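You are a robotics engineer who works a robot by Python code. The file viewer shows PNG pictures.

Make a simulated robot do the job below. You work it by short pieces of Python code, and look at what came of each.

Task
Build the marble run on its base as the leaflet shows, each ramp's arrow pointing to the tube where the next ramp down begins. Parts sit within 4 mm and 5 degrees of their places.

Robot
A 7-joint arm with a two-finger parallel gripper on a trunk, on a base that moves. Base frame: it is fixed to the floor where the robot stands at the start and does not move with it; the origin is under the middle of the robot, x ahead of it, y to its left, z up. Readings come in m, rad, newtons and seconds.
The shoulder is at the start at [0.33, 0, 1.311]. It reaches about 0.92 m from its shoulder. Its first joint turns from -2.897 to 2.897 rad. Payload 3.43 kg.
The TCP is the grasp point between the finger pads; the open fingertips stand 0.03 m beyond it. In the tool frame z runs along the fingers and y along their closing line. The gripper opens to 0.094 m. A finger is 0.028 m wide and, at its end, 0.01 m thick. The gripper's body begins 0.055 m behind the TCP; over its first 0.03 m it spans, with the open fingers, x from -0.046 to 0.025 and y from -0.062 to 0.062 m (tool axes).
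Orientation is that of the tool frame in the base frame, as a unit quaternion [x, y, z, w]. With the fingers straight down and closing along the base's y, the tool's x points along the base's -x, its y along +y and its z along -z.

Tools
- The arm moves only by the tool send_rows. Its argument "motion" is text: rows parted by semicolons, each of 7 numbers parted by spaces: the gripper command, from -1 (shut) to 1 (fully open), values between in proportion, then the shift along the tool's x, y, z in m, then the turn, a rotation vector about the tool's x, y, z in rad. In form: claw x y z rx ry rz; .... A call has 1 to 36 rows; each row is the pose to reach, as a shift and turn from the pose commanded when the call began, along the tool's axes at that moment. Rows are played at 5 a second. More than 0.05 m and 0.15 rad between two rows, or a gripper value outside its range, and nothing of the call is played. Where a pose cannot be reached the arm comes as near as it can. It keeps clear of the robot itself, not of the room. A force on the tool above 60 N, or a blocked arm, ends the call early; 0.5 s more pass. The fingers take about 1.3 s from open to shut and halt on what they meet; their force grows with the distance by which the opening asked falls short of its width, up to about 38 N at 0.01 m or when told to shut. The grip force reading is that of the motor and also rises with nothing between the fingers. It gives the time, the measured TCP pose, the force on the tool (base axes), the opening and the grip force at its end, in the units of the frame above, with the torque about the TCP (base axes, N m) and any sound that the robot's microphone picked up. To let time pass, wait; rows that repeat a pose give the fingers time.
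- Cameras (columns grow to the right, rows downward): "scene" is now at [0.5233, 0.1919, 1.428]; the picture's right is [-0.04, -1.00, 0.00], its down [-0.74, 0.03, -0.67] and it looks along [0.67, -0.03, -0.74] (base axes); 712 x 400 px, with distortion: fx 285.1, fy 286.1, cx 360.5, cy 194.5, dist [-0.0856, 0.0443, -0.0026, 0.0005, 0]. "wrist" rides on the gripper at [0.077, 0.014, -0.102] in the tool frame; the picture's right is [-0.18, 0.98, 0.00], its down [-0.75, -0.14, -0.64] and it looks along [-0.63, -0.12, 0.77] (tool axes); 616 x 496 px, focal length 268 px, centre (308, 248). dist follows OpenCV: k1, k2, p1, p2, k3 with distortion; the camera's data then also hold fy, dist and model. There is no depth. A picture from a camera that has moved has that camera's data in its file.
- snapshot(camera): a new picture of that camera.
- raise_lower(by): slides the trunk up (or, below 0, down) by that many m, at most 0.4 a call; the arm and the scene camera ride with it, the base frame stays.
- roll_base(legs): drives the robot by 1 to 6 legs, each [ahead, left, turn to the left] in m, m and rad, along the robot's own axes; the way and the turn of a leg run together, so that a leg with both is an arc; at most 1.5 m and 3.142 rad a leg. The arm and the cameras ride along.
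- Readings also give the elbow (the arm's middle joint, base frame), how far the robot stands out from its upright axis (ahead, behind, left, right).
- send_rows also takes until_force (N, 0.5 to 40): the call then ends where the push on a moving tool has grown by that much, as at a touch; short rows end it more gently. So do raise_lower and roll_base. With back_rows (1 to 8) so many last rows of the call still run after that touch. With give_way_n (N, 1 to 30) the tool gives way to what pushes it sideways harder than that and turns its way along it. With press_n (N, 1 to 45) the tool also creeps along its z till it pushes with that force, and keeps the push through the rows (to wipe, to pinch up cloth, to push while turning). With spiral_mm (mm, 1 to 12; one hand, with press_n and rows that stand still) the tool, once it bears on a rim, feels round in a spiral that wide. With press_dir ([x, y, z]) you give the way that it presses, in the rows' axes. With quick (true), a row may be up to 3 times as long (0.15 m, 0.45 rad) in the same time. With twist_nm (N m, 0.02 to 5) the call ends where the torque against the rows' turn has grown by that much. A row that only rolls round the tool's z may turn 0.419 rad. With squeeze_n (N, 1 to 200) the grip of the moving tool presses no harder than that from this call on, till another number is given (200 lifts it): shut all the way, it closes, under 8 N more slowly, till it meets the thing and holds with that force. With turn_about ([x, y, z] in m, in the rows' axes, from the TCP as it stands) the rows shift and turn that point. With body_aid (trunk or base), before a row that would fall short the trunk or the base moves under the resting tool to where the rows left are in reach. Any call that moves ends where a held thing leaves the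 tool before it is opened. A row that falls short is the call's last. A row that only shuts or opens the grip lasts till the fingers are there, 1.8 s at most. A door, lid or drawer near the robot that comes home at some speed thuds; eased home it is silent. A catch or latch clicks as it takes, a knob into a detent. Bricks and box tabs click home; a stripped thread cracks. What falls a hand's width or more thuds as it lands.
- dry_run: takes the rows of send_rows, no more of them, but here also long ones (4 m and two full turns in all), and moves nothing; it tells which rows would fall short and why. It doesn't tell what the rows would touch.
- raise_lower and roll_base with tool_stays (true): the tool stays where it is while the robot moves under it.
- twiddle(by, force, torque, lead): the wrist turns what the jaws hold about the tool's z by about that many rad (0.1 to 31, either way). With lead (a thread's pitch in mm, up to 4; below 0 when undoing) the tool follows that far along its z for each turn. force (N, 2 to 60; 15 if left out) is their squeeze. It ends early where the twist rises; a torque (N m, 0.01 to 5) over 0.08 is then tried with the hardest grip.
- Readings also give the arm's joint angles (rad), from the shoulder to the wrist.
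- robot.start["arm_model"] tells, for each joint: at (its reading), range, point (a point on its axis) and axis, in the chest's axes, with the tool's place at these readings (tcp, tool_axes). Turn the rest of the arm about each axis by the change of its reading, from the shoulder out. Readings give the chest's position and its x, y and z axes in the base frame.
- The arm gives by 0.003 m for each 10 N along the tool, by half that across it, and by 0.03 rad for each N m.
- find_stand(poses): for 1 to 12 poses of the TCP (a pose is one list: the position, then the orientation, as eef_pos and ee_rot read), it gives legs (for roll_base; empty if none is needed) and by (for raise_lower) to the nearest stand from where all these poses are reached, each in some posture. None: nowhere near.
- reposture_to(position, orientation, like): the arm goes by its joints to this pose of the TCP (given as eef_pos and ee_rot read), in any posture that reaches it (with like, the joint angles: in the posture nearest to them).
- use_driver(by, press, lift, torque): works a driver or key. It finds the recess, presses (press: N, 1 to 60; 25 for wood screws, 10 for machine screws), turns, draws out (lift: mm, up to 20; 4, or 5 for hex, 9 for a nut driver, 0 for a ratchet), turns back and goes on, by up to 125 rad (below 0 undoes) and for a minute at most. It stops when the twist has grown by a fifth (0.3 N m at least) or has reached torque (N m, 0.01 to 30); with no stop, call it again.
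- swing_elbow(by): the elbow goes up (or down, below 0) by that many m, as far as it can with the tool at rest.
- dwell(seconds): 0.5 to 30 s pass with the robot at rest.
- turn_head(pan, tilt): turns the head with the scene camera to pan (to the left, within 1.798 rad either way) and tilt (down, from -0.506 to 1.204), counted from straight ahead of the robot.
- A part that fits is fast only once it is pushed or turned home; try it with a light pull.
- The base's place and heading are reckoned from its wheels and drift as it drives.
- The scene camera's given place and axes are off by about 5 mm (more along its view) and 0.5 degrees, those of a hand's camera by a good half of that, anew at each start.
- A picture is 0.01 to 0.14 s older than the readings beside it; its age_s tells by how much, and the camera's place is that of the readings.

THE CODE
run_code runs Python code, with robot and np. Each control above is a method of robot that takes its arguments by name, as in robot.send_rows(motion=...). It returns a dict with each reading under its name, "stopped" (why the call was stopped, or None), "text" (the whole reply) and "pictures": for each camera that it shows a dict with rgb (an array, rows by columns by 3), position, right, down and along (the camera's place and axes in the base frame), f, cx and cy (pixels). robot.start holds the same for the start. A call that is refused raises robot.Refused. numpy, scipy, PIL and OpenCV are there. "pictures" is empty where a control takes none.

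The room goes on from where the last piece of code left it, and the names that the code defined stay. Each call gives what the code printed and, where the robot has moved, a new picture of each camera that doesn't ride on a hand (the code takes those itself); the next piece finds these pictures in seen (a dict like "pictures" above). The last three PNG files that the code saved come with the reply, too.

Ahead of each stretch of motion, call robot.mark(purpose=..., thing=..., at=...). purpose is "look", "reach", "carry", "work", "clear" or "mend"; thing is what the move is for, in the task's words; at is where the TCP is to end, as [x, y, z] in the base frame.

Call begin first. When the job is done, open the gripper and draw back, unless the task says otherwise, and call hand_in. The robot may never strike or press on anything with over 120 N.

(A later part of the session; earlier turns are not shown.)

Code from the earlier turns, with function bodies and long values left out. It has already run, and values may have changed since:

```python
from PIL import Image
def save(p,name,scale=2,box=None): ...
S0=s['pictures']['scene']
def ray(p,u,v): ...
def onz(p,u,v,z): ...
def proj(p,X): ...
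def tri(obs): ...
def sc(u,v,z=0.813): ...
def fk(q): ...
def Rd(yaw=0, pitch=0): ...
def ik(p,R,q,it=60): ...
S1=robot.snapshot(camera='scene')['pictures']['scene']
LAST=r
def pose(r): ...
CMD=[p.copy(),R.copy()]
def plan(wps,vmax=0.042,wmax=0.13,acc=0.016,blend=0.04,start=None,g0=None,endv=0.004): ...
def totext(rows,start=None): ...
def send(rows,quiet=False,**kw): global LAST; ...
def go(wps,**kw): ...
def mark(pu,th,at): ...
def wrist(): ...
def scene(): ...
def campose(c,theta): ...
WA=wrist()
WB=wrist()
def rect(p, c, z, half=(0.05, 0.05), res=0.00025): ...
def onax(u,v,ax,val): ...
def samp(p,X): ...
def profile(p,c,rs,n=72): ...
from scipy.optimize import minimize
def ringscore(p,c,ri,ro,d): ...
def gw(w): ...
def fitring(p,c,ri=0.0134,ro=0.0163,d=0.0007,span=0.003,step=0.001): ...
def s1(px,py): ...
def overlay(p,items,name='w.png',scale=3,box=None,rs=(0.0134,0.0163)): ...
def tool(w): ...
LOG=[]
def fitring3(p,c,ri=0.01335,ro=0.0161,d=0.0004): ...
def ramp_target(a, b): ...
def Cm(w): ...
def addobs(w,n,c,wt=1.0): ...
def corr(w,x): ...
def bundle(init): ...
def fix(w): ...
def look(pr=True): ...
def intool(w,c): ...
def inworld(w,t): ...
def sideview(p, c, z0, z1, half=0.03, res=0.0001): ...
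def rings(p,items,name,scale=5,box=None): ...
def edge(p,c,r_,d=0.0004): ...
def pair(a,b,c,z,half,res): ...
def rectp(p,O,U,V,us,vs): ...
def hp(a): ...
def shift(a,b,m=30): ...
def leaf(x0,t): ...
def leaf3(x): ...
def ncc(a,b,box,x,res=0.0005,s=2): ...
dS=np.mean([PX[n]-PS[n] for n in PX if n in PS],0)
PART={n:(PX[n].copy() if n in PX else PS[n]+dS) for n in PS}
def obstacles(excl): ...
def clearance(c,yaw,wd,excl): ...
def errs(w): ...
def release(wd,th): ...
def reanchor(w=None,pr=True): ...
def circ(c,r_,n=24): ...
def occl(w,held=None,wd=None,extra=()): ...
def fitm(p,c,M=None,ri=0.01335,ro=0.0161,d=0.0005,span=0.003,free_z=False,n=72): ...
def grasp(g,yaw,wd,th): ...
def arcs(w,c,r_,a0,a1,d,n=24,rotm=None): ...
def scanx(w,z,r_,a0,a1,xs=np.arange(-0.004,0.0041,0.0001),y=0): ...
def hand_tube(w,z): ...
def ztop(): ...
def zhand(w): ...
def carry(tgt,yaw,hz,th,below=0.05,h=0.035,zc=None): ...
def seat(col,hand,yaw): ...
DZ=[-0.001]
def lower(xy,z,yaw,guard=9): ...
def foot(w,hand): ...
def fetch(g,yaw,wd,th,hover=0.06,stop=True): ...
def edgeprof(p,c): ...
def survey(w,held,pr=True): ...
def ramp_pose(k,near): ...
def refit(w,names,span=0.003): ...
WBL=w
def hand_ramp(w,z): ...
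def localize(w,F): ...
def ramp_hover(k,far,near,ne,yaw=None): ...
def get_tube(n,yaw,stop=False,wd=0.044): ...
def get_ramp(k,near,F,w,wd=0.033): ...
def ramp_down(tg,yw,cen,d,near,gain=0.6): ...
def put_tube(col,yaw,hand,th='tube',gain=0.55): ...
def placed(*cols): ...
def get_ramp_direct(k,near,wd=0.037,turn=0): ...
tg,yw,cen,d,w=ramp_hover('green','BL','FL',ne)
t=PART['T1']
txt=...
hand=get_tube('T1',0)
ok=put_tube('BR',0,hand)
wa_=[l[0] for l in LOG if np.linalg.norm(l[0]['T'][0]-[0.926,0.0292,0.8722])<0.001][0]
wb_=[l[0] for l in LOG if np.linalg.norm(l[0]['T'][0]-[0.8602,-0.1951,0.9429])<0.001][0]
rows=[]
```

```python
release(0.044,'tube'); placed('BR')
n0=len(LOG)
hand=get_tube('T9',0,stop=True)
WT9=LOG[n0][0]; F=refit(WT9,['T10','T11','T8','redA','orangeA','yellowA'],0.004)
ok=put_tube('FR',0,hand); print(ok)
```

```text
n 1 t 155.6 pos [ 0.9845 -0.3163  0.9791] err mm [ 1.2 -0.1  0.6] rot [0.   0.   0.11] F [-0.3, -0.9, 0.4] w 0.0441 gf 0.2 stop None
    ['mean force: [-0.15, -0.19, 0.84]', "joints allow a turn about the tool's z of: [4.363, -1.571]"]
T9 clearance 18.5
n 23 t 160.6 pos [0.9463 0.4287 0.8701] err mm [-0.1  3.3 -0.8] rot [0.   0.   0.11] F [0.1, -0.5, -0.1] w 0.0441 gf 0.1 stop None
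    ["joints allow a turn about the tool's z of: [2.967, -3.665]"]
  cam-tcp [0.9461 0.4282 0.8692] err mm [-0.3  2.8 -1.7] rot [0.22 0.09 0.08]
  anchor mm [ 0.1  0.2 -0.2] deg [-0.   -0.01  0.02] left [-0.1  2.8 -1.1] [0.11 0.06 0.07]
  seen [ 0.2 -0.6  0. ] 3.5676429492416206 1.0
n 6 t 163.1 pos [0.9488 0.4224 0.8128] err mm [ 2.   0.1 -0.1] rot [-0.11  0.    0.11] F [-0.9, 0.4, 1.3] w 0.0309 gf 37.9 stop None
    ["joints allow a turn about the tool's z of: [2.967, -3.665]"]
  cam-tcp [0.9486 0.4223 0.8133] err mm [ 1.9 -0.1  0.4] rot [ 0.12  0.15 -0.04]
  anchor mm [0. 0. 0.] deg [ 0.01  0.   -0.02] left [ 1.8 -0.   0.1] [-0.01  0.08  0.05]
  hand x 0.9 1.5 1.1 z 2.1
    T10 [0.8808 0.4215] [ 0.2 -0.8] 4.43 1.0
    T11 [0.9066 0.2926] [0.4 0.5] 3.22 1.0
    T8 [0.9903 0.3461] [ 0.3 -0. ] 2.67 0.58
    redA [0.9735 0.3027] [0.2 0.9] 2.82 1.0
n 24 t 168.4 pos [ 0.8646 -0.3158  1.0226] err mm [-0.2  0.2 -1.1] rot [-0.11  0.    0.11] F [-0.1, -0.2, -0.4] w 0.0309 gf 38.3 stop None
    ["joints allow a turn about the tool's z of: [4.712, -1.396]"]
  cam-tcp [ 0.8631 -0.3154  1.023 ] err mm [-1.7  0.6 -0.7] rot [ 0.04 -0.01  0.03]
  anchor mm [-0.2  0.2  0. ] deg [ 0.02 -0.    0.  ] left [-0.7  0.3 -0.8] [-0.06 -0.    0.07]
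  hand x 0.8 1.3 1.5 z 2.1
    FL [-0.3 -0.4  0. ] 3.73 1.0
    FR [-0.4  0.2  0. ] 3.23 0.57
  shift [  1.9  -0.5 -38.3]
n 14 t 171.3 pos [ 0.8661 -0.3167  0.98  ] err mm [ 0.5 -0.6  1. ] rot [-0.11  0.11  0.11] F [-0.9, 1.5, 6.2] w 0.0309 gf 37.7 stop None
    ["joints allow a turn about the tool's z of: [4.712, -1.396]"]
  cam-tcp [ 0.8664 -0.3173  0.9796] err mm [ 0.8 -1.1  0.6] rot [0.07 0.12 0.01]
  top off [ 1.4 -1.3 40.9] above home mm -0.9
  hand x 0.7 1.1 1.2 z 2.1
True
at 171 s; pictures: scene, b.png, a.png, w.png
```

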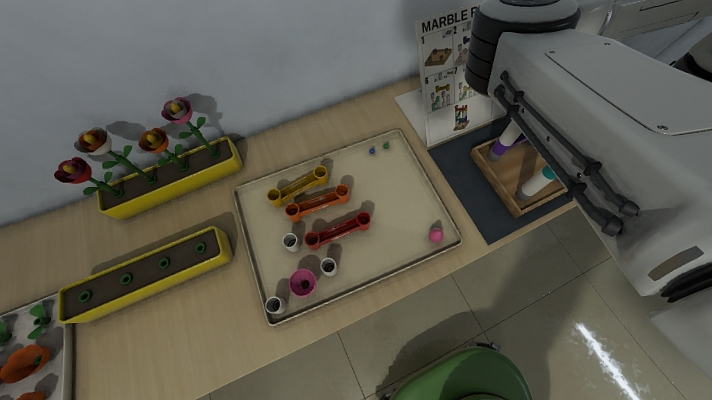

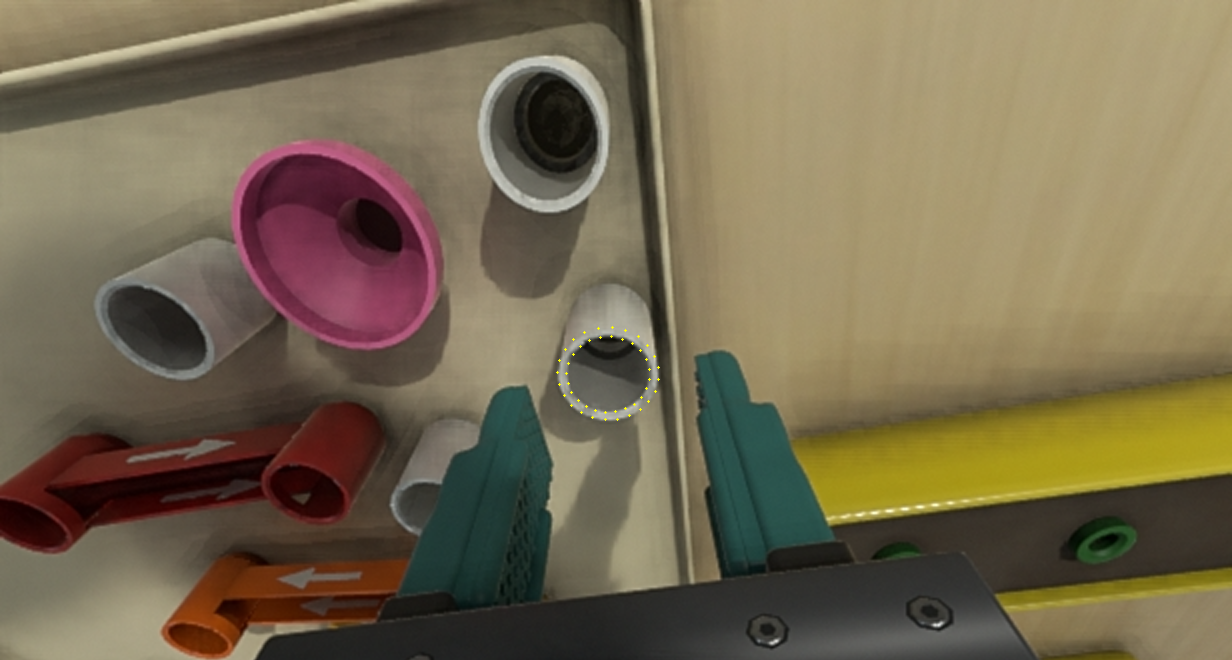

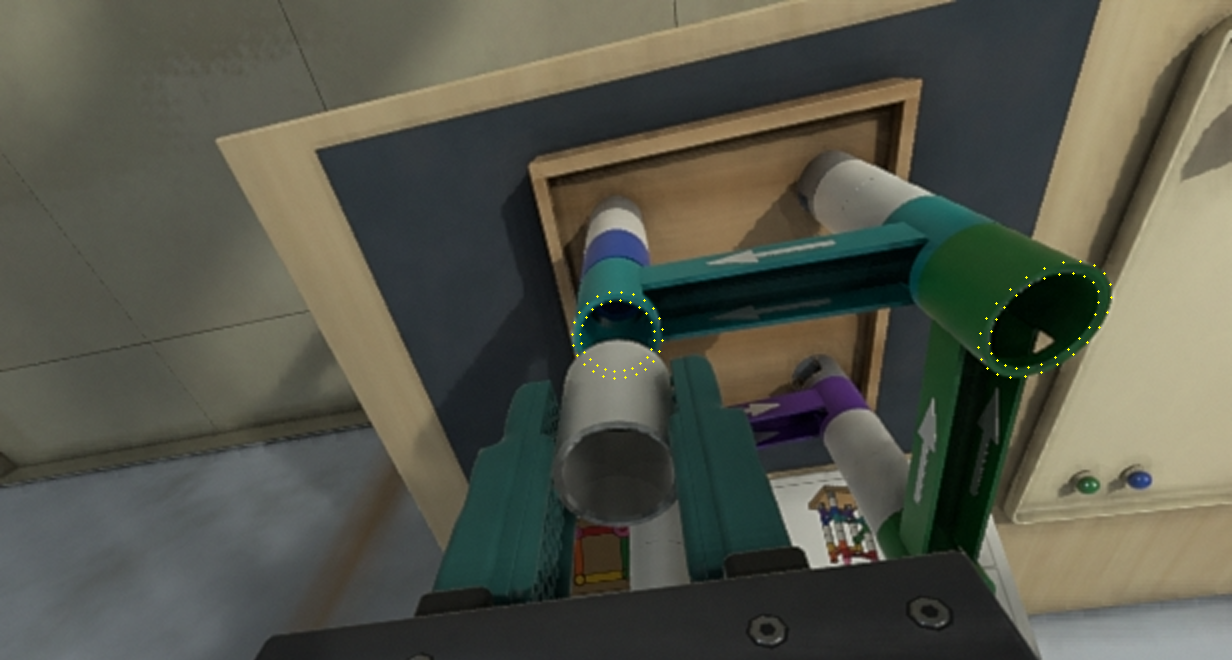

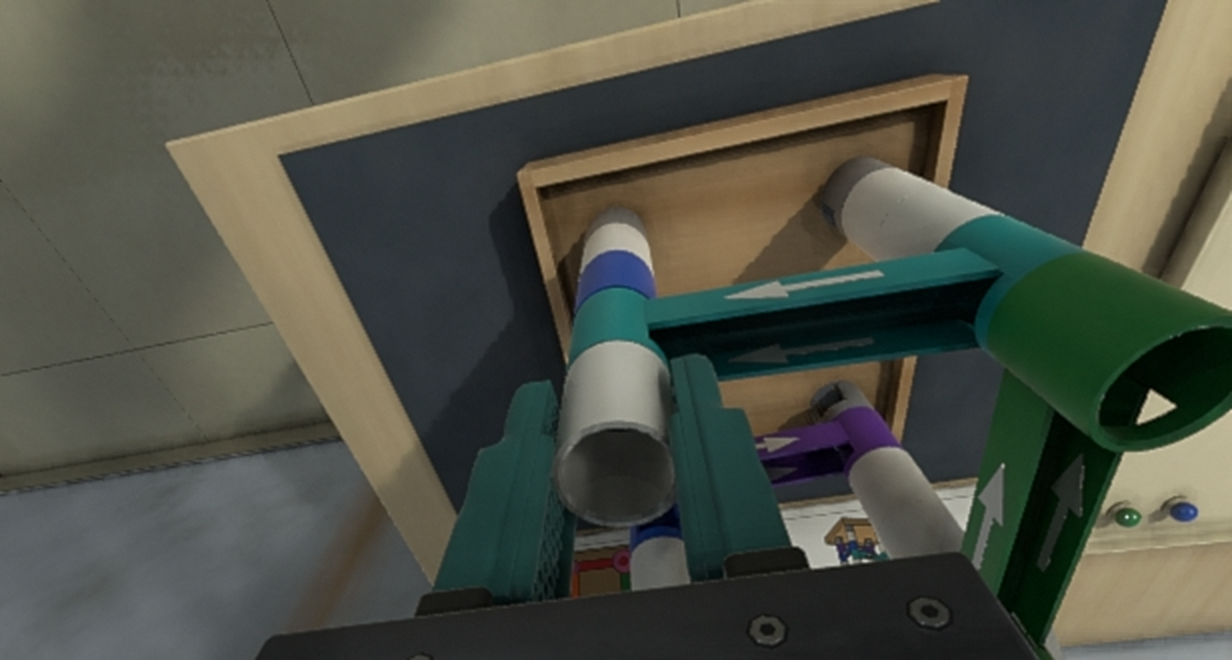

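```python
DZ[0]=-0.0011
for n in ('T10','T11'): PART[n]=(PART[n]+F[n])/2
release(0.044,'tube'); placed('FR')
for n in ('T10','T11','T8'): print(n,[(y,round(clearance(PART[n],y,0.044,{n})*1e3)) for y in range(-105,61,15)])
hand=get_tube('T10',-60)
ok=put_tube('FR',-60,hand); print(ok,LAST['joint angles'])
```

```text
n 1 t 172.7 pos [ 0.8664 -0.317   0.9796] err mm [ 0.8 -0.9  0.6] rot [-0.11  0.11  0.11] F [0.4, 0.3, -0.5] w 0.0439 gf 0.1 stop None
    ['mean force: [-0.41, 0.15, 0.63]', "joints allow a turn about the tool's z of: [4.712, -1.396]"]
T10 [(-105, 19), (-90, 26), (-75, 32), (-60, 27), (-45, 20), (-30, 10), (-15, 4), (0, 2), (15, 5), (30, 3), (45, 3), (60, 9)]
T11 [(-105, 11), (-90, 13), (-75, 13), (-60, 11), (-45, 6), (-30, -3), (-15, -7), (0, -4), (15, -5), (30, -6), (45, -1), (60, 8)]
T8 [(-105, 16), (-90, 14), (-75, 8), (-60, 0), (-45, -9), (-30, -7), (-15, -7), (0, -9), (15, -3), (30, 6), (45, 13), (60, 16)]
T10 clearance 26.7
n 26 t 179.1 pos [0.8811 0.4228 0.8139] err mm [0.4 0.9 1. ] rot [ 0.1  -0.06 -0.  ] F [0.1, -0.8, 0.7] w 0.0312 gf 38.5 stop None
    ["joints allow a turn about the tool's z of: [1.92, -4.887]"]
  cam-tcp [0.8802 0.4222 0.8134] err mm [-0.5  0.3  0.5] rot [ 0.12 -0.07 -0.02]
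  anchor mm [-0.  0.  0.] deg [ 0.01  0.   -0.  ] left [-0.   0.5  0.6] [ 0.09 -0.07 -0.01]
  hand x -1.3 -0.9 -1.2 z 2.4
n 24 t 184.5 pos [ 0.8641 -0.3128  1.0632] err mm [ 1.   2.1 -2.5] rot [ 0.1  -0.06 -0.  ] F [0.2, -1.0, -0.8] w 0.0312 gf 38.4 stop None
    ["joints allow a turn about the tool's z of: [3.665, -2.269]"]
  cam-tcp [ 0.8616 -0.3144  1.0633] err mm [-1.5  0.6 -2.4] rot [0.2  0.01 0.03]
  anchor mm [ 0.1  0.1 -0.1] deg [ 0.02 -0.03 -0.01] left [-0.2  1.3 -2.2] [0.13 0.   0.02]
  hand x -1.6 -0.9 -1.1 z 2.4
    FR [-0.1  0.   0. ] 3.45 0.56
    BL [-1.4  0.2  0. ] 3.98 0.71
    BR [-0.5  0.7  0. ] 2.95 1.0
  shift [  1.5  -1.2 -36.6]
n 14 t 187.5 pos [ 0.8636 -0.3157  1.0245] err mm [-0.3 -0.2  2.9] rot [ 0.04 -0.16 -0.  ] F [0.3, -0.5, 0.6] w 0.0312 gf 38.0 stop None
    ["joints allow a turn about the tool's z of: [3.665, -2.443]"]
  cam-tcp [ 0.8629 -0.3169  1.0233] err mm [-1.  -1.4  1.7] rot [ 0.11 -0.16  0.1 ]
  top off [-0.2 -1.8 42.6] above home mm 1.2
  hand x -1.6 -0.9 -0.4 z 2.4
True [0.206, 1.339, 1.553, 1.616, -1.339, -1.6, -0.764]
at 188 s; pictures: scene, a.png, w.png
```

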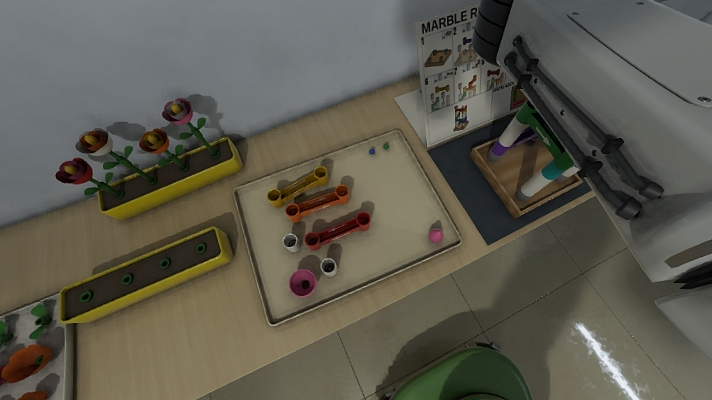

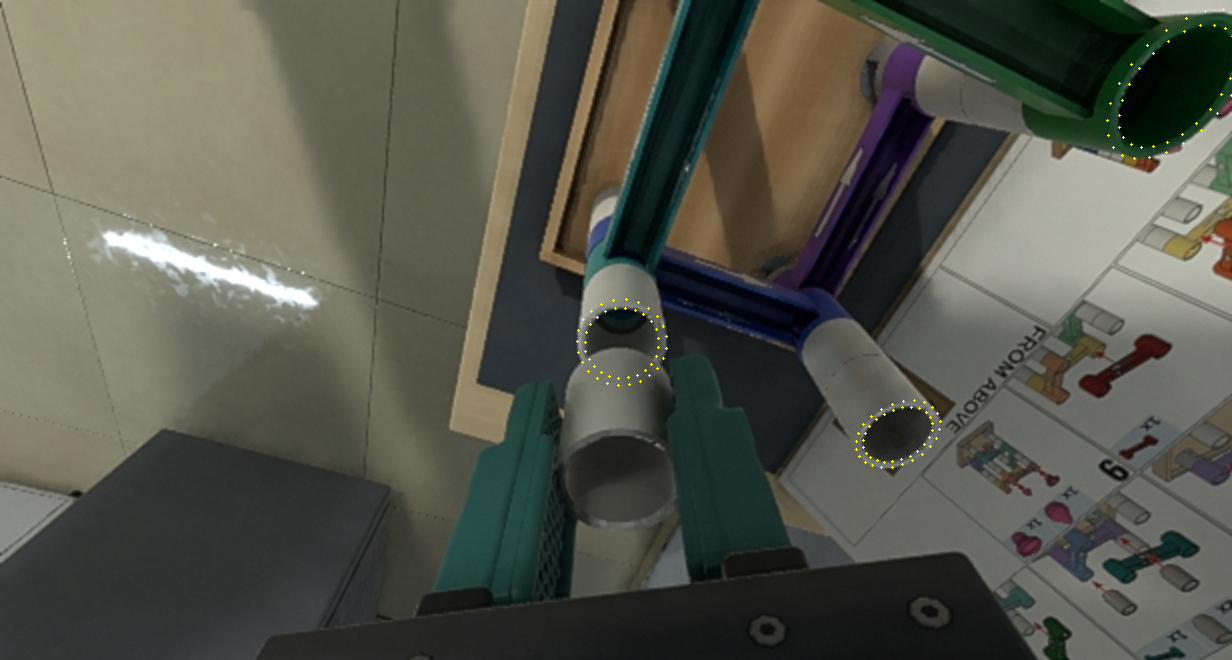

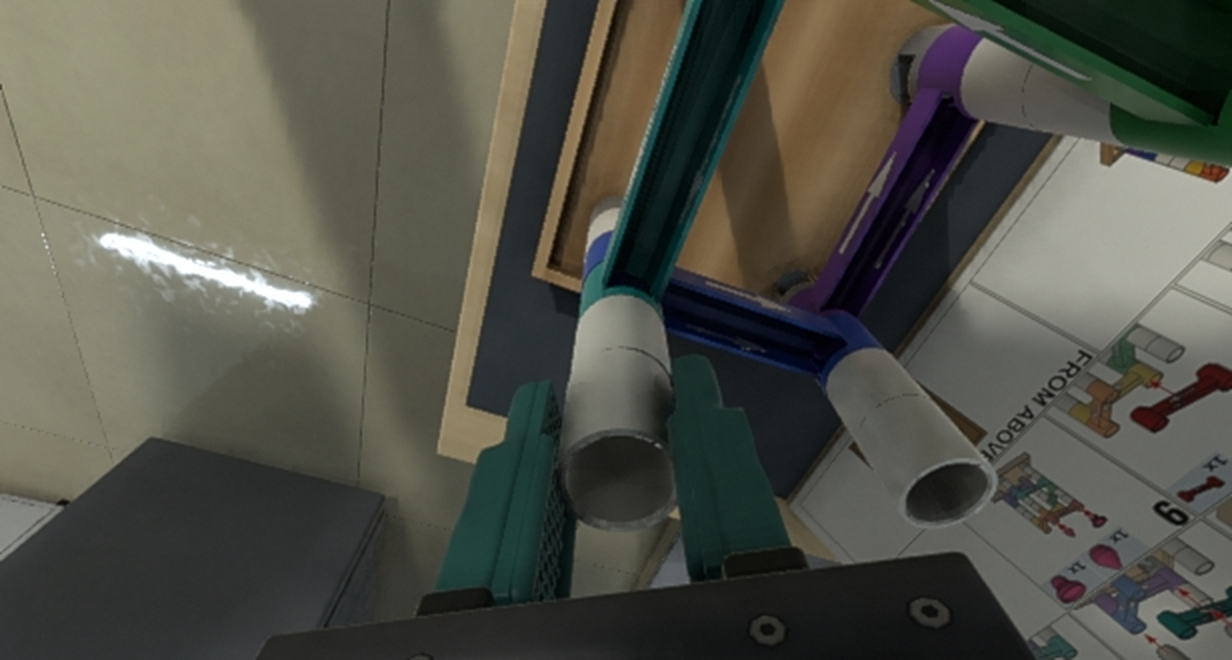

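```python
def fitfree(p,c,ri,ro,d=0.0005):
    c=np.array(c,float); x0=np.array([0,0,ri*1e3,ro*1e3])
    o=minimize(lambda x:-ringscore(p,c+[x[0]/1e3,x[1]/1e3,0],x[2]/1e3,x[3]/1e3,d),x0,method='Nelder-Mead',options=dict(initial_simplex=x0+np.vstack([np.zeros(4),np.eye(4)*0.8])))
    return c+[o.x[0]/1e3,o.x[1]/1e3,0],o.x[2:],-o.fun
WT9b=LOG[n0+1][0]; WT10=LOG[-3][0]
fs=s1(298,797)+dS; print(fs)
for z in (0.800,0.805,0.811,0.816):
    c=onz(WT9,337/2,240/2,z); print(z,fitfree(WT9,c,0.0245,0.027), onz(S1,605/2,565/2,z+0.0011)+dS)
Image.fromarray(np.hstack([WT9b['rgb'][:330],WT10['rgb'][:330]])).resize((1848,495)).save('a.png')
Image.fromarray(WB['rgb']).rotate(180).crop((400,305,475,350)).resize((1200,720),Image.LANCZOS).save('b.png')
Image.fromarray(WA['rgb']).rotate(180).crop((410,465,495,496)).resize((1360,496),Image.LANCZOS).save('w.png')
```

```text
[0.8962 0.3534 0.8109]
0.8 (array([0.8956, 0.3526, 0.8   ]), array([25.3438, 25.3437]), np.float64(2.019780490010125)) [0.8991 0.355  0.8   ]
0.805 (array([0.8983, 0.3541, 0.805 ]), array([25.719 , 27.9566]), np.float64(3.4917589359238006)) [0.8981 0.3544 0.805 ]
0.811 (array([0.8971, 0.3573, 0.811 ]), array([24.7804, 24.7803]), np.float64(4.085517357357096)) [0.8969 0.3536 0.811 ]
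0.816 (array([0.8974, 0.3599, 0.816 ]), array([24.9605, 24.9605]), np.float64(3.6232928317822415)) [0.896  0.3529 0.816 ]
at 188 s; pictures: a.png, b.png, w.png
```

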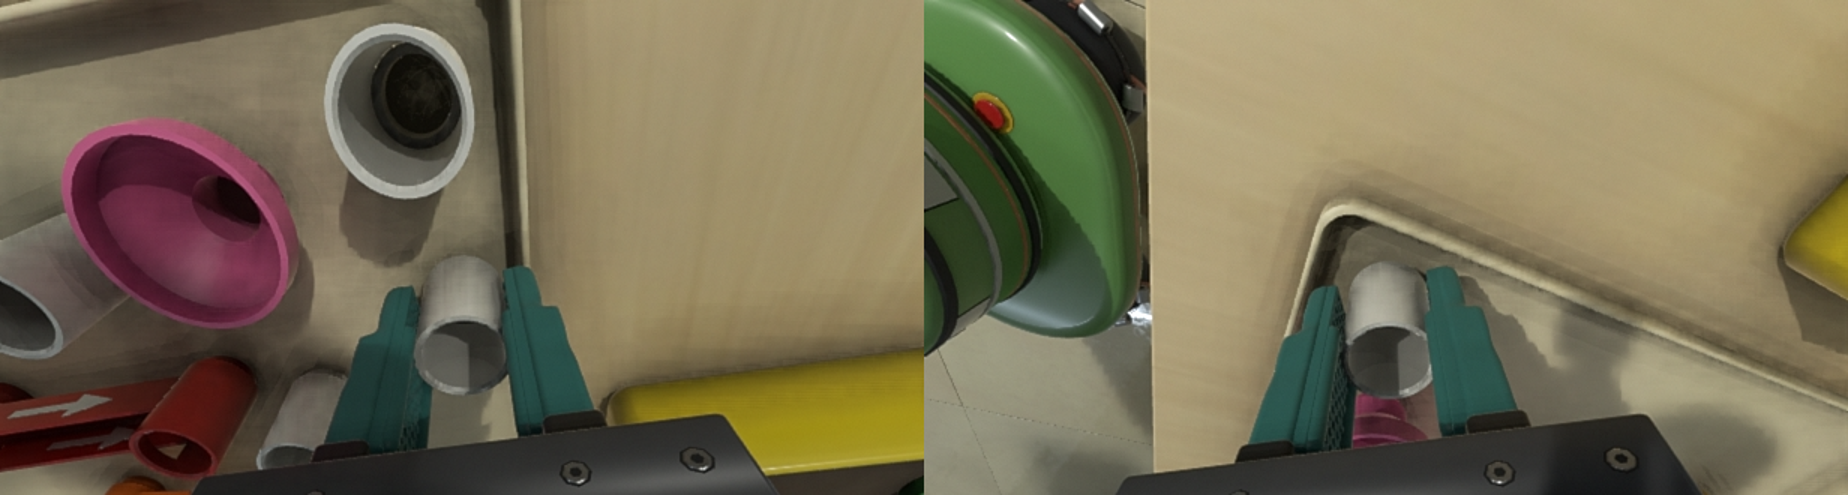

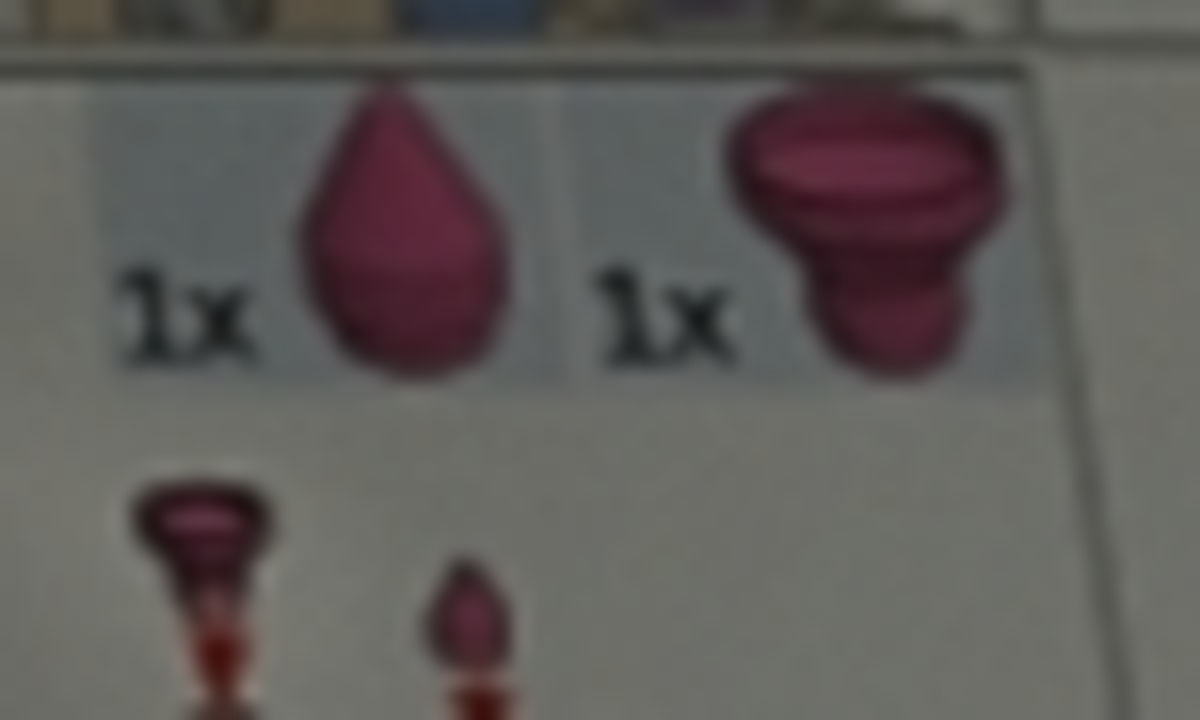

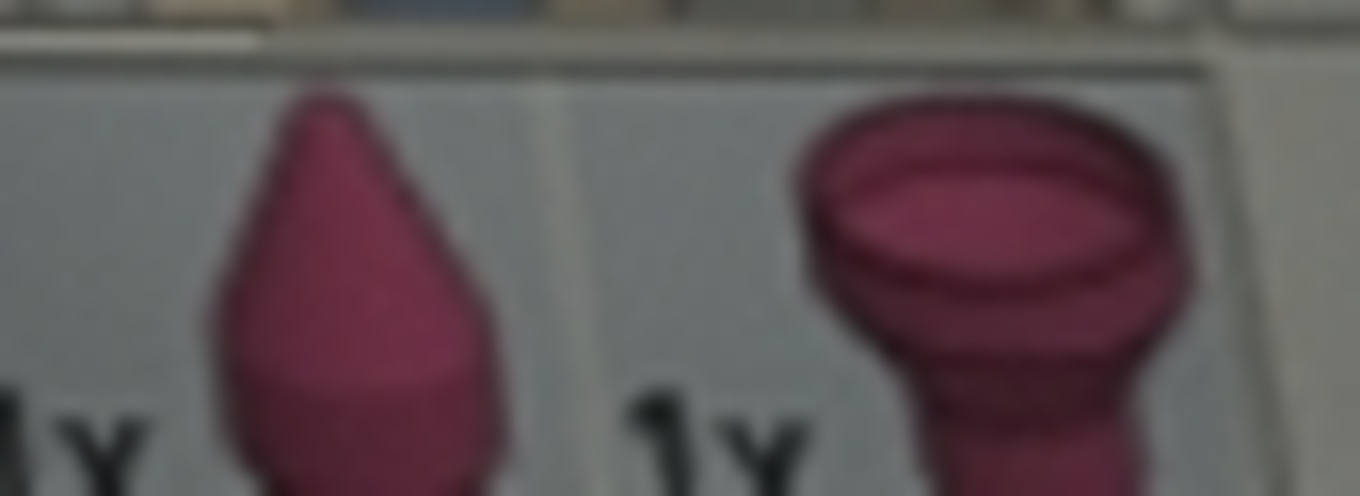

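```python
def release(wd,th):
    mark('clear',th,CMD[0]+[0,0,0.06])
    rows=[(CMD[0],CMD[1],gw(wd))]
    if LAST['contact_force'][2]<1.2: 
        p=CMD[0]-[0,0,0.001]; rows=[(p,CMD[1],-1),(p,CMD[1],gw(wd))]
    return send(rows)
DZ[0]=-0.0015
release(0.044,'tube'); placed('FR')
hand=get_tube('T11',-82)
ok=put_tube('FL',-82,hand); print(ok,LAST['joint angles'])
```

```text
n 2 t 188.4 pos [ 0.8649 -0.3155  1.0212] err mm [ 1.  -0.   0.6] rot [ 0.1  -0.06 -0.  ] F [-0.6, -0.6, -0.2] w 0.0437 gf 0.0 stop None
    ["joints allow a turn about the tool's z of: [3.665, -2.443]"]
T11 clearance 13.4
n 24 t 194.3 pos [0.9101 0.293  0.8105] err mm [ 3.7  0.6 -2.4] rot [-0.01  0.16 -0.3 ] F [-0.3, -0.6, -0.9] w 0.0311 gf 37.8 stop None
    ["joints allow a turn about the tool's z of: [1.571, -5.061]"]
  cam-tcp [0.9064 0.291  0.8104] err mm [ 0.  -1.4 -2.5] rot [-0.16  0.05 -0.28]
  anchor mm [ 0.3  0.1 -0.2] deg [-0.03 -0.01 -0.01] left [ 1.6 -0.5 -2.2] [-0.06  0.11 -0.28]
  hand x -1.9 -0.7 -1.3 z 0.6
n 18 t 198.3 pos [ 0.863  -0.1951  1.0638] err mm [-0.1 -0.4 -0.1] rot [-0.16 -0.01 -0.13] F [-0.6, 0.6, 1.0] w 0.0311 gf 38.3 stop None
    ["joints allow a turn about the tool's z of: [3.316, -2.618]"]
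  cam-tcp [ 0.8622 -0.1965  1.0642] err mm [-0.9 -1.8  0.3] rot [-0.1  -0.04 -0.2 ]
  anchor mm [ 0.1  0.  -0.1] deg [-0.   -0.01 -0.01] left [-0.5 -1.1  0.2] [-0.13 -0.01 -0.16]
  hand x -2.1 -1.9 -1.0 z 0.6
    FL [ 0.6 -1.1  0. ] 3.2 0.68
    BL [ 0.6 -0.5  0. ] 3.6 1.0
    BR [ 1.3 -0.9  0. ] 2.67 0.47
  shift [  1.4   0.9 -39.3]
n 14 t 201.3 pos [ 0.8635 -0.1948  1.0191] err mm [-0.4 -0.7 -0.3] rot [-0.15 -0.17 -0.13] F [-0.5, 0.2, -0.4] w 0.0311 gf 37.9 stop None
    ["joints allow a turn about the tool's z of: [3.491, -2.618]"]
  cam-tcp [ 0.8643 -0.1944  1.0192] err mm [ 0.4 -0.3 -0.3] rot [ 0.01 -0.17 -0.13]
  top off [ 1.3 -0.3 40.2] above home mm -1.8
  hand x -2.1 -2.1 -1.2 z 0.6
True [-0.119, 1.347, 1.641, 1.981, -1.337, -1.597, -0.428]
at 201 s; pictures: scene, a.png, w.png
```

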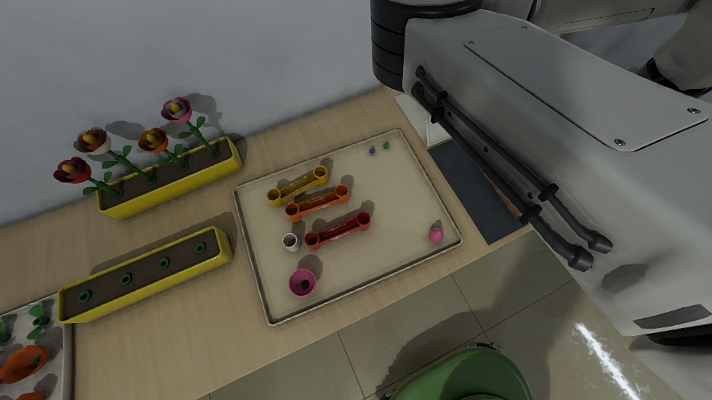

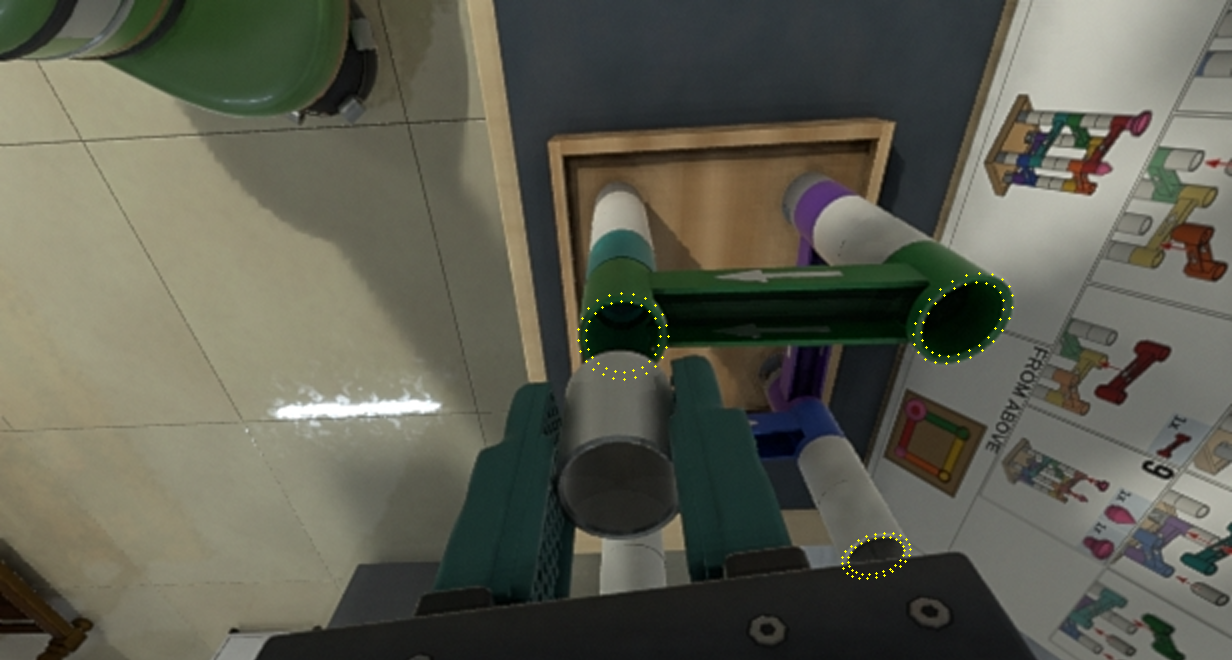

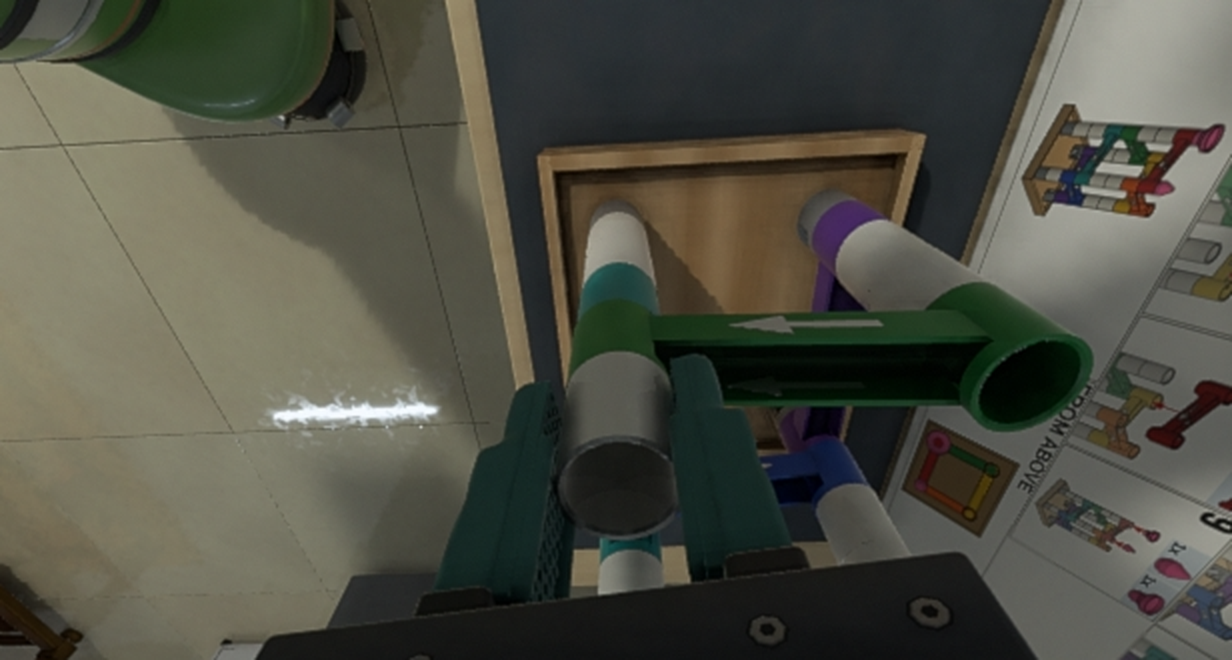

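```python
release(0.044,'tube'); placed('FL')
ne=get_ramp_direct('yellow','A')
tg,yw,cen,d,w=ramp_hover('yellow','BR','BL',ne); print(yw,LAST['joint angles'],LAST['elbow'])
```

```text
n 2 t 202.2 pos [ 0.8653 -0.1945  1.0173] err mm [ 1.4 -0.4 -1.1] rot [-0.16 -0.01 -0.13] F [0.4, -0.2, -0.2] w 0.0439 gf 0.1 stop None
    ["joints allow a turn about the tool's z of: [3.491, -2.618]"]
yellow [1.1116 0.2845 0.8109] -85.64532760391725 clearance 10.6
n 22 t 207.5 pos [1.1122 0.2847 0.8059] err mm [ 0.6  0.2 -1. ] rot [-0.24 -0.09 -0.22] F [0.1, 0.0, -0.5] w 0.022 gf 38.8 stop None
    ["joints allow a turn about the tool's z of: [1.745, -4.712]"]
  cam-tcp [1.1114 0.2847 0.8075] err mm [-0.1  0.2  0.6] rot [-0.25 -0.22 -0.21]
  anchor mm [-0.1  0.  -0.2] deg [-0.   -0.01 -0.02] left [ 0.3  0.2 -0.1] [-0.24 -0.15 -0.2 ]
  near end [59.7  0.  -4.2] 4.15
n 20 t 212.0 pos [ 0.9827 -0.2549  1.0454] err mm [-0.8  0.8  1.3] rot [-0.08 -0.41  0.11] F [-0.4, 0.7, -0.4] w 0.022 gf 38.0 stop None
    ["joints allow a turn about the tool's z of: [2.793, -3.142]"]
  cam-tcp [ 0.9835 -0.2547  1.045 ] err mm [0.  0.9 0.9] rot [ 0.   -0.36 -0.02]
  anchor mm [-0.   0.2 -0.1] deg [-0.01 -0.02  0.01] left [-0.4  0.6  1.1] [-0.03 -0.36  0.04]
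  near end [59.8  0.  -4.2] 3.76
    FL [1.6 0.7 0. ] 3.16 0.71
    FR [ 0.7 -1.7  0. ] 2.89 0.53
  cam noise [2.  0.3 0.8]
  shift [ 1.7 -0.6]
-89.78444911043078 [-0.016, 1.44, 1.59, 1.532, -1.436, -1.546, 0.052] [0.9913, 0.0756, 1.2648]
at 212 s; pictures: scene, b.png, a.png
```

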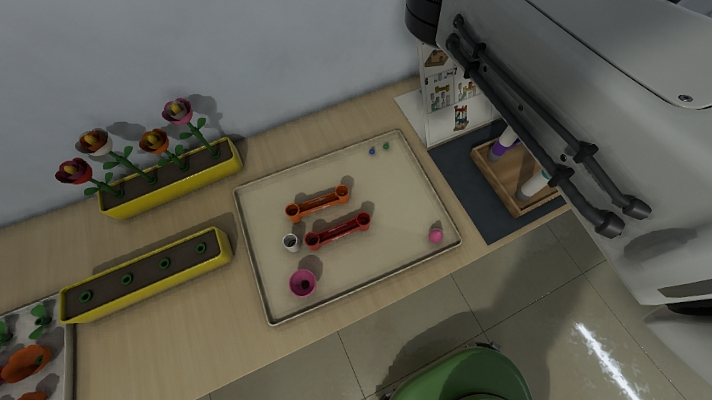

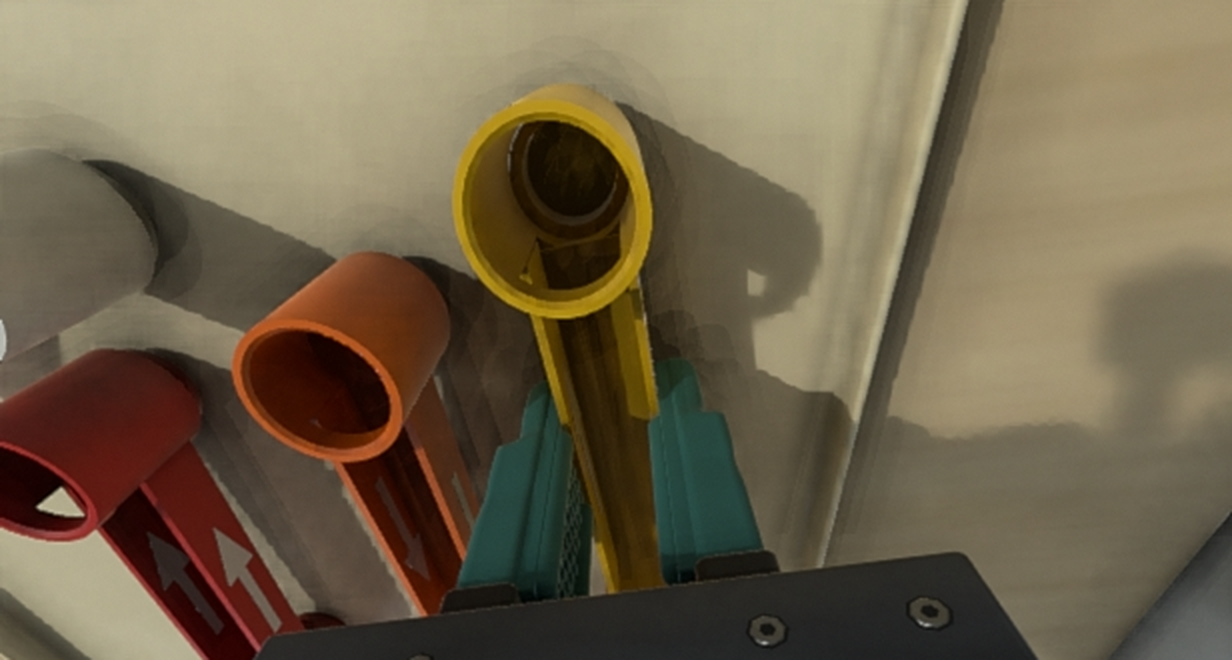

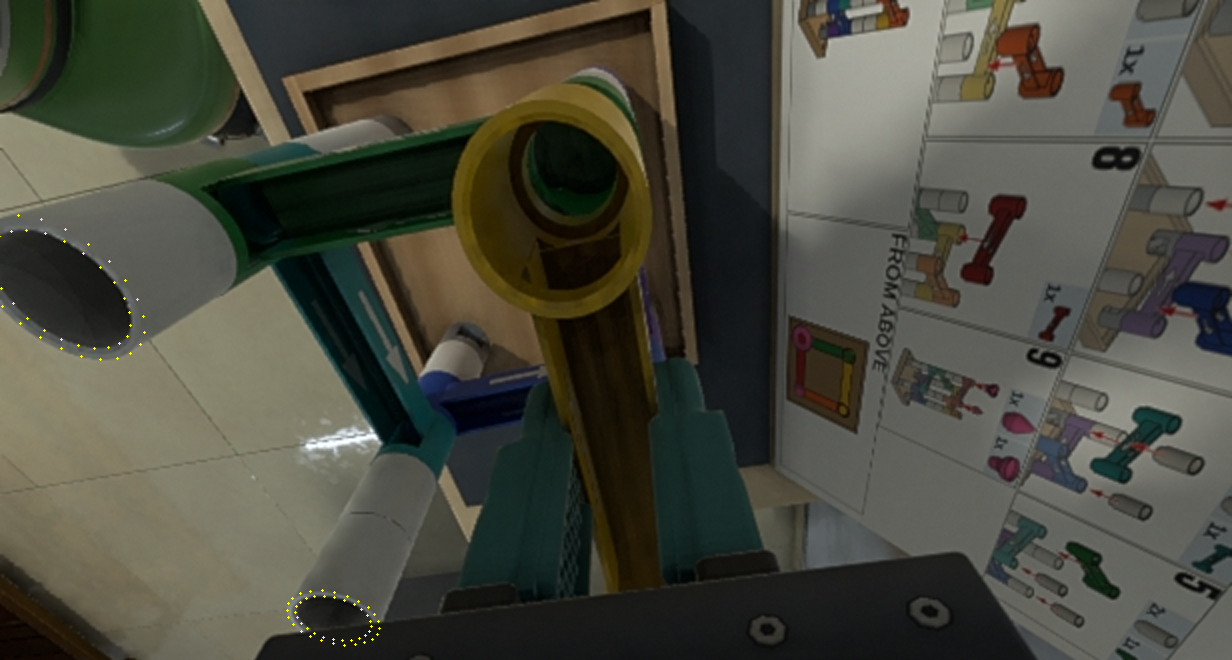

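```python
ok=ramp_down(tg,yw,cen,d,'BL',0.45); print(ok)
```

```text
n 11 t 214.5 pos [ 0.9848 -0.2553  1.018 ] err mm [0.6 0.4 3.4] rot [-0.4  -0.24  0.03] F [-0.2, 0.6, 4.0] w 0.022 gf 38.1 stop None
    ["joints allow a turn about the tool's z of: [2.793, -3.316]"]
  cam-tcp [ 0.9843 -0.256   1.0172] err mm [ 0.1 -0.3  2.6] rot [-0.29 -0.29  0.1 ]
  above home mm 1.5 torque [-0.09, 0.04, -0.03]
  near end [59.7  0.  -4.2] 3.87
True
at 215 s; pictures: scene, w.png
```

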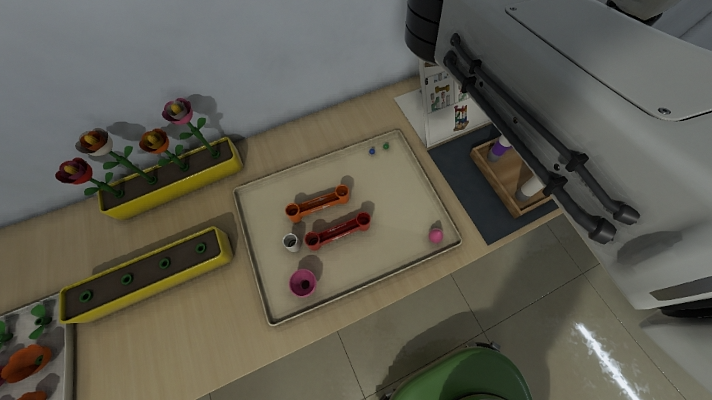

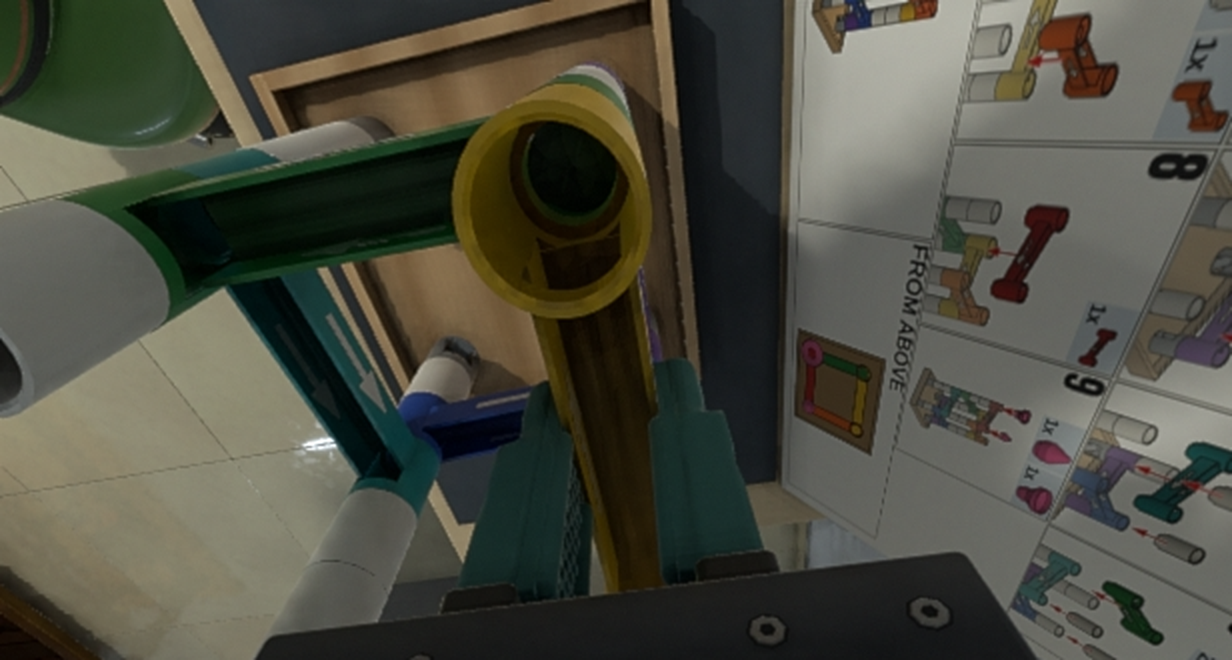

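```python
release(0.044,'yellow ramp'); placed('BL','BR')
ne=get_ramp_direct('orange','A')
tg,yw,cen,d,w=ramp_hover('orange','BR','FR',ne); print(yw,LAST['joint angles'],LAST['elbow'])
```

```text
n 1 t 215.3 pos [ 0.9852 -0.2563  1.0152] err mm [ 1.  -0.6  0.6] rot [-0.24 -0.08  0.03] F [-0.2, 0.3, 0.4] w 0.044 gf 0.0 stop None
    ['mean force: [-0.28, 0.0, 1.41]', "joints allow a turn about the tool's z of: [2.793, -3.316]"]
orange [1.0521 0.2578 0.8109] -92.37084225755395 clearance 34.2
n 22 t 220.8 pos [1.0522 0.258  0.8068] err mm [ 0.1  0.2 -0.1] rot [0.   0.   0.02] F [0.1, 0.2, 0.8] w 0.0222 gf 38.4 stop None
    ["joints allow a turn about the tool's z of: [1.745, -4.887]"]
  cam-tcp [1.0513 0.2561 0.8067] err mm [-0.8 -1.7 -0.2] rot [-0.12 -0.03 -0.08]
  anchor mm [-0.  -0.1 -0.1] deg [ 0.01 -0.01 -0.  ] left [-0.4 -0.6 -0. ] [-0.06 -0.01 -0.03]
  near end [60.7 -0.  -4.1] 4.3
n 21 t 225.4 pos [ 0.9252 -0.3164  1.0829] err mm [ 0.8 -0.4 -3. ] rot [ 0.11  0.11 -0.03] F [-0.5, 0.0, -0.7] w 0.0222 gf 38.5 stop None
    ["joints allow a turn about the tool's z of: [4.538, -1.396]"]
  cam-tcp [ 0.9249 -0.3172  1.0819] err mm [ 0.5 -1.2 -4. ] rot [ 0.14  0.21 -0.03]
  anchor mm [ 0.2 -0.1 -0.3] deg [ 0.04  0.01 -0.01] left [ 0.5 -0.7 -3. ] [ 0.09  0.15 -0.02]
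  near end [60.6 -0.  -4.1] 3.99
    FL [ 0.5 -0.9  0. ] 3.43 0.6
    BL [-0.2 -1.2  0. ] 3.24 1.0
  cam noise [ 0.6 -0.4 -1. ]
  shift [0.2 0.7]
0.03171660285102007 [0.171, 1.422, 1.461, 1.499, -1.419, -1.67, -1.649] [0.9773, 0.0072, 1.2592]
at 225 s; pictures: scene, b.png, a.png
```

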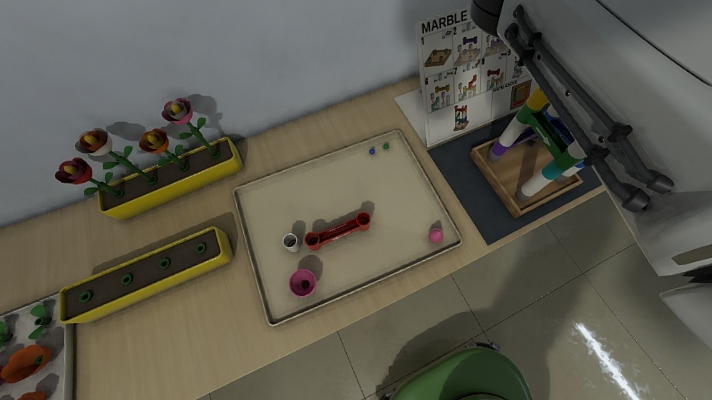

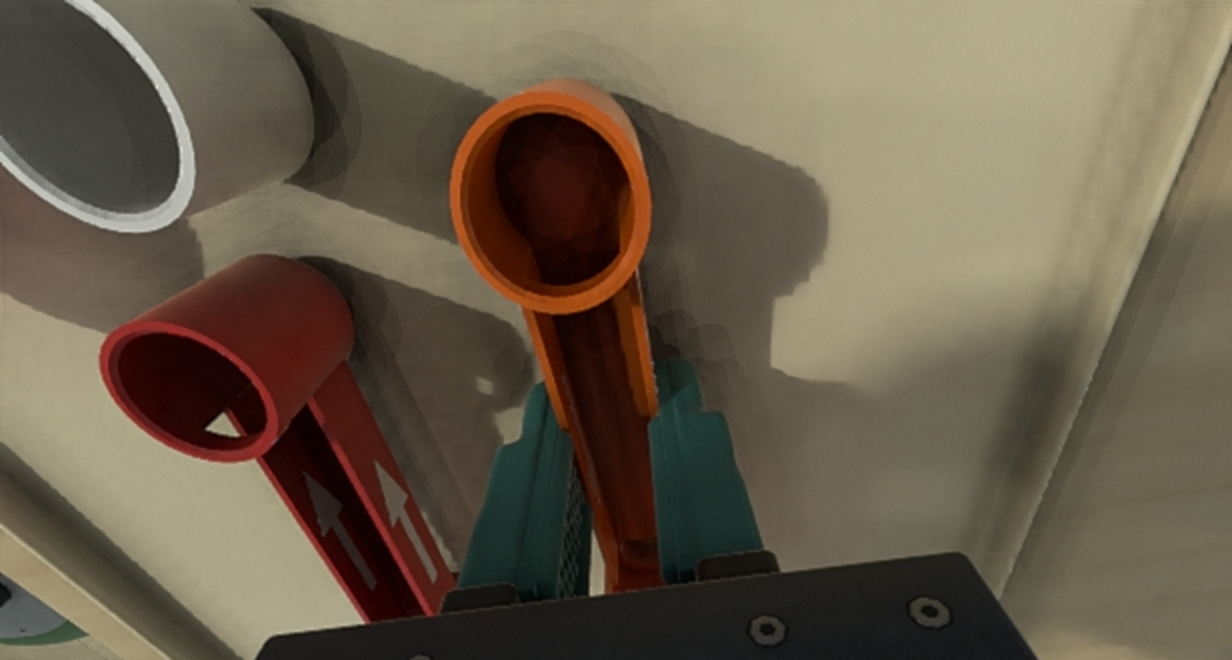

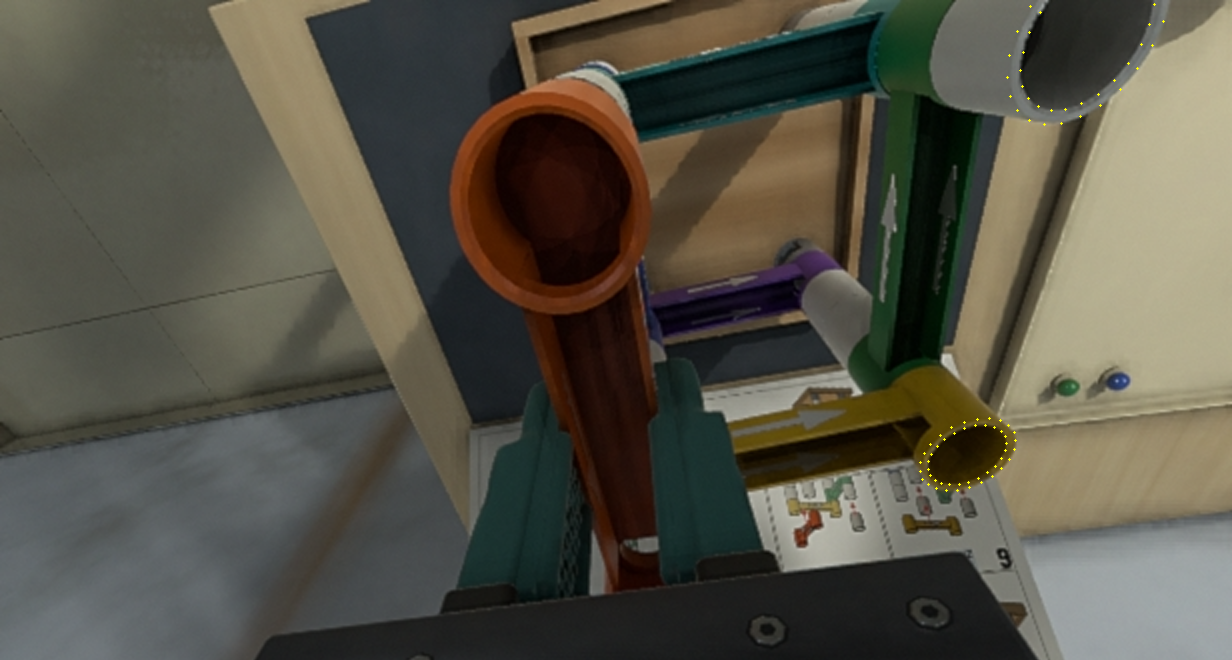

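```python
ok=ramp_down(tg,yw,cen,d,'FR',0.5); print(ok)
print([(y,round(clearance(PART['T8'],y,0.044,{'T8'})*1e3)) for y in range(0,91,10)])
```

```text
n 11 t 227.8 pos [ 0.9253 -0.3158  1.0583] err mm [ 0.7 -0.1  1.9] rot [ 0.11  0.11 -0.15] F [-0.8, -0.4, 2.1] w 0.0222 gf 38.1 stop None
    ["joints allow a turn about the tool's z of: [4.538, -1.396]"]
  cam-tcp [ 0.9242 -0.3162  1.0578] err mm [-0.5 -0.4  1.5] rot [ 0.1   0.25 -0.08]
  above home mm 0.2 torque [-0.01, -0.1, 0.04]
  near end [60.6 -0.1 -4.1] 4.08
True
[(0, -9), (10, -6), (20, 1), (30, 6), (40, 11), (50, 15), (60, 19), (70, 22), (80, 19), (90, 15)]
at 228 s; pictures: scene, w.png
```

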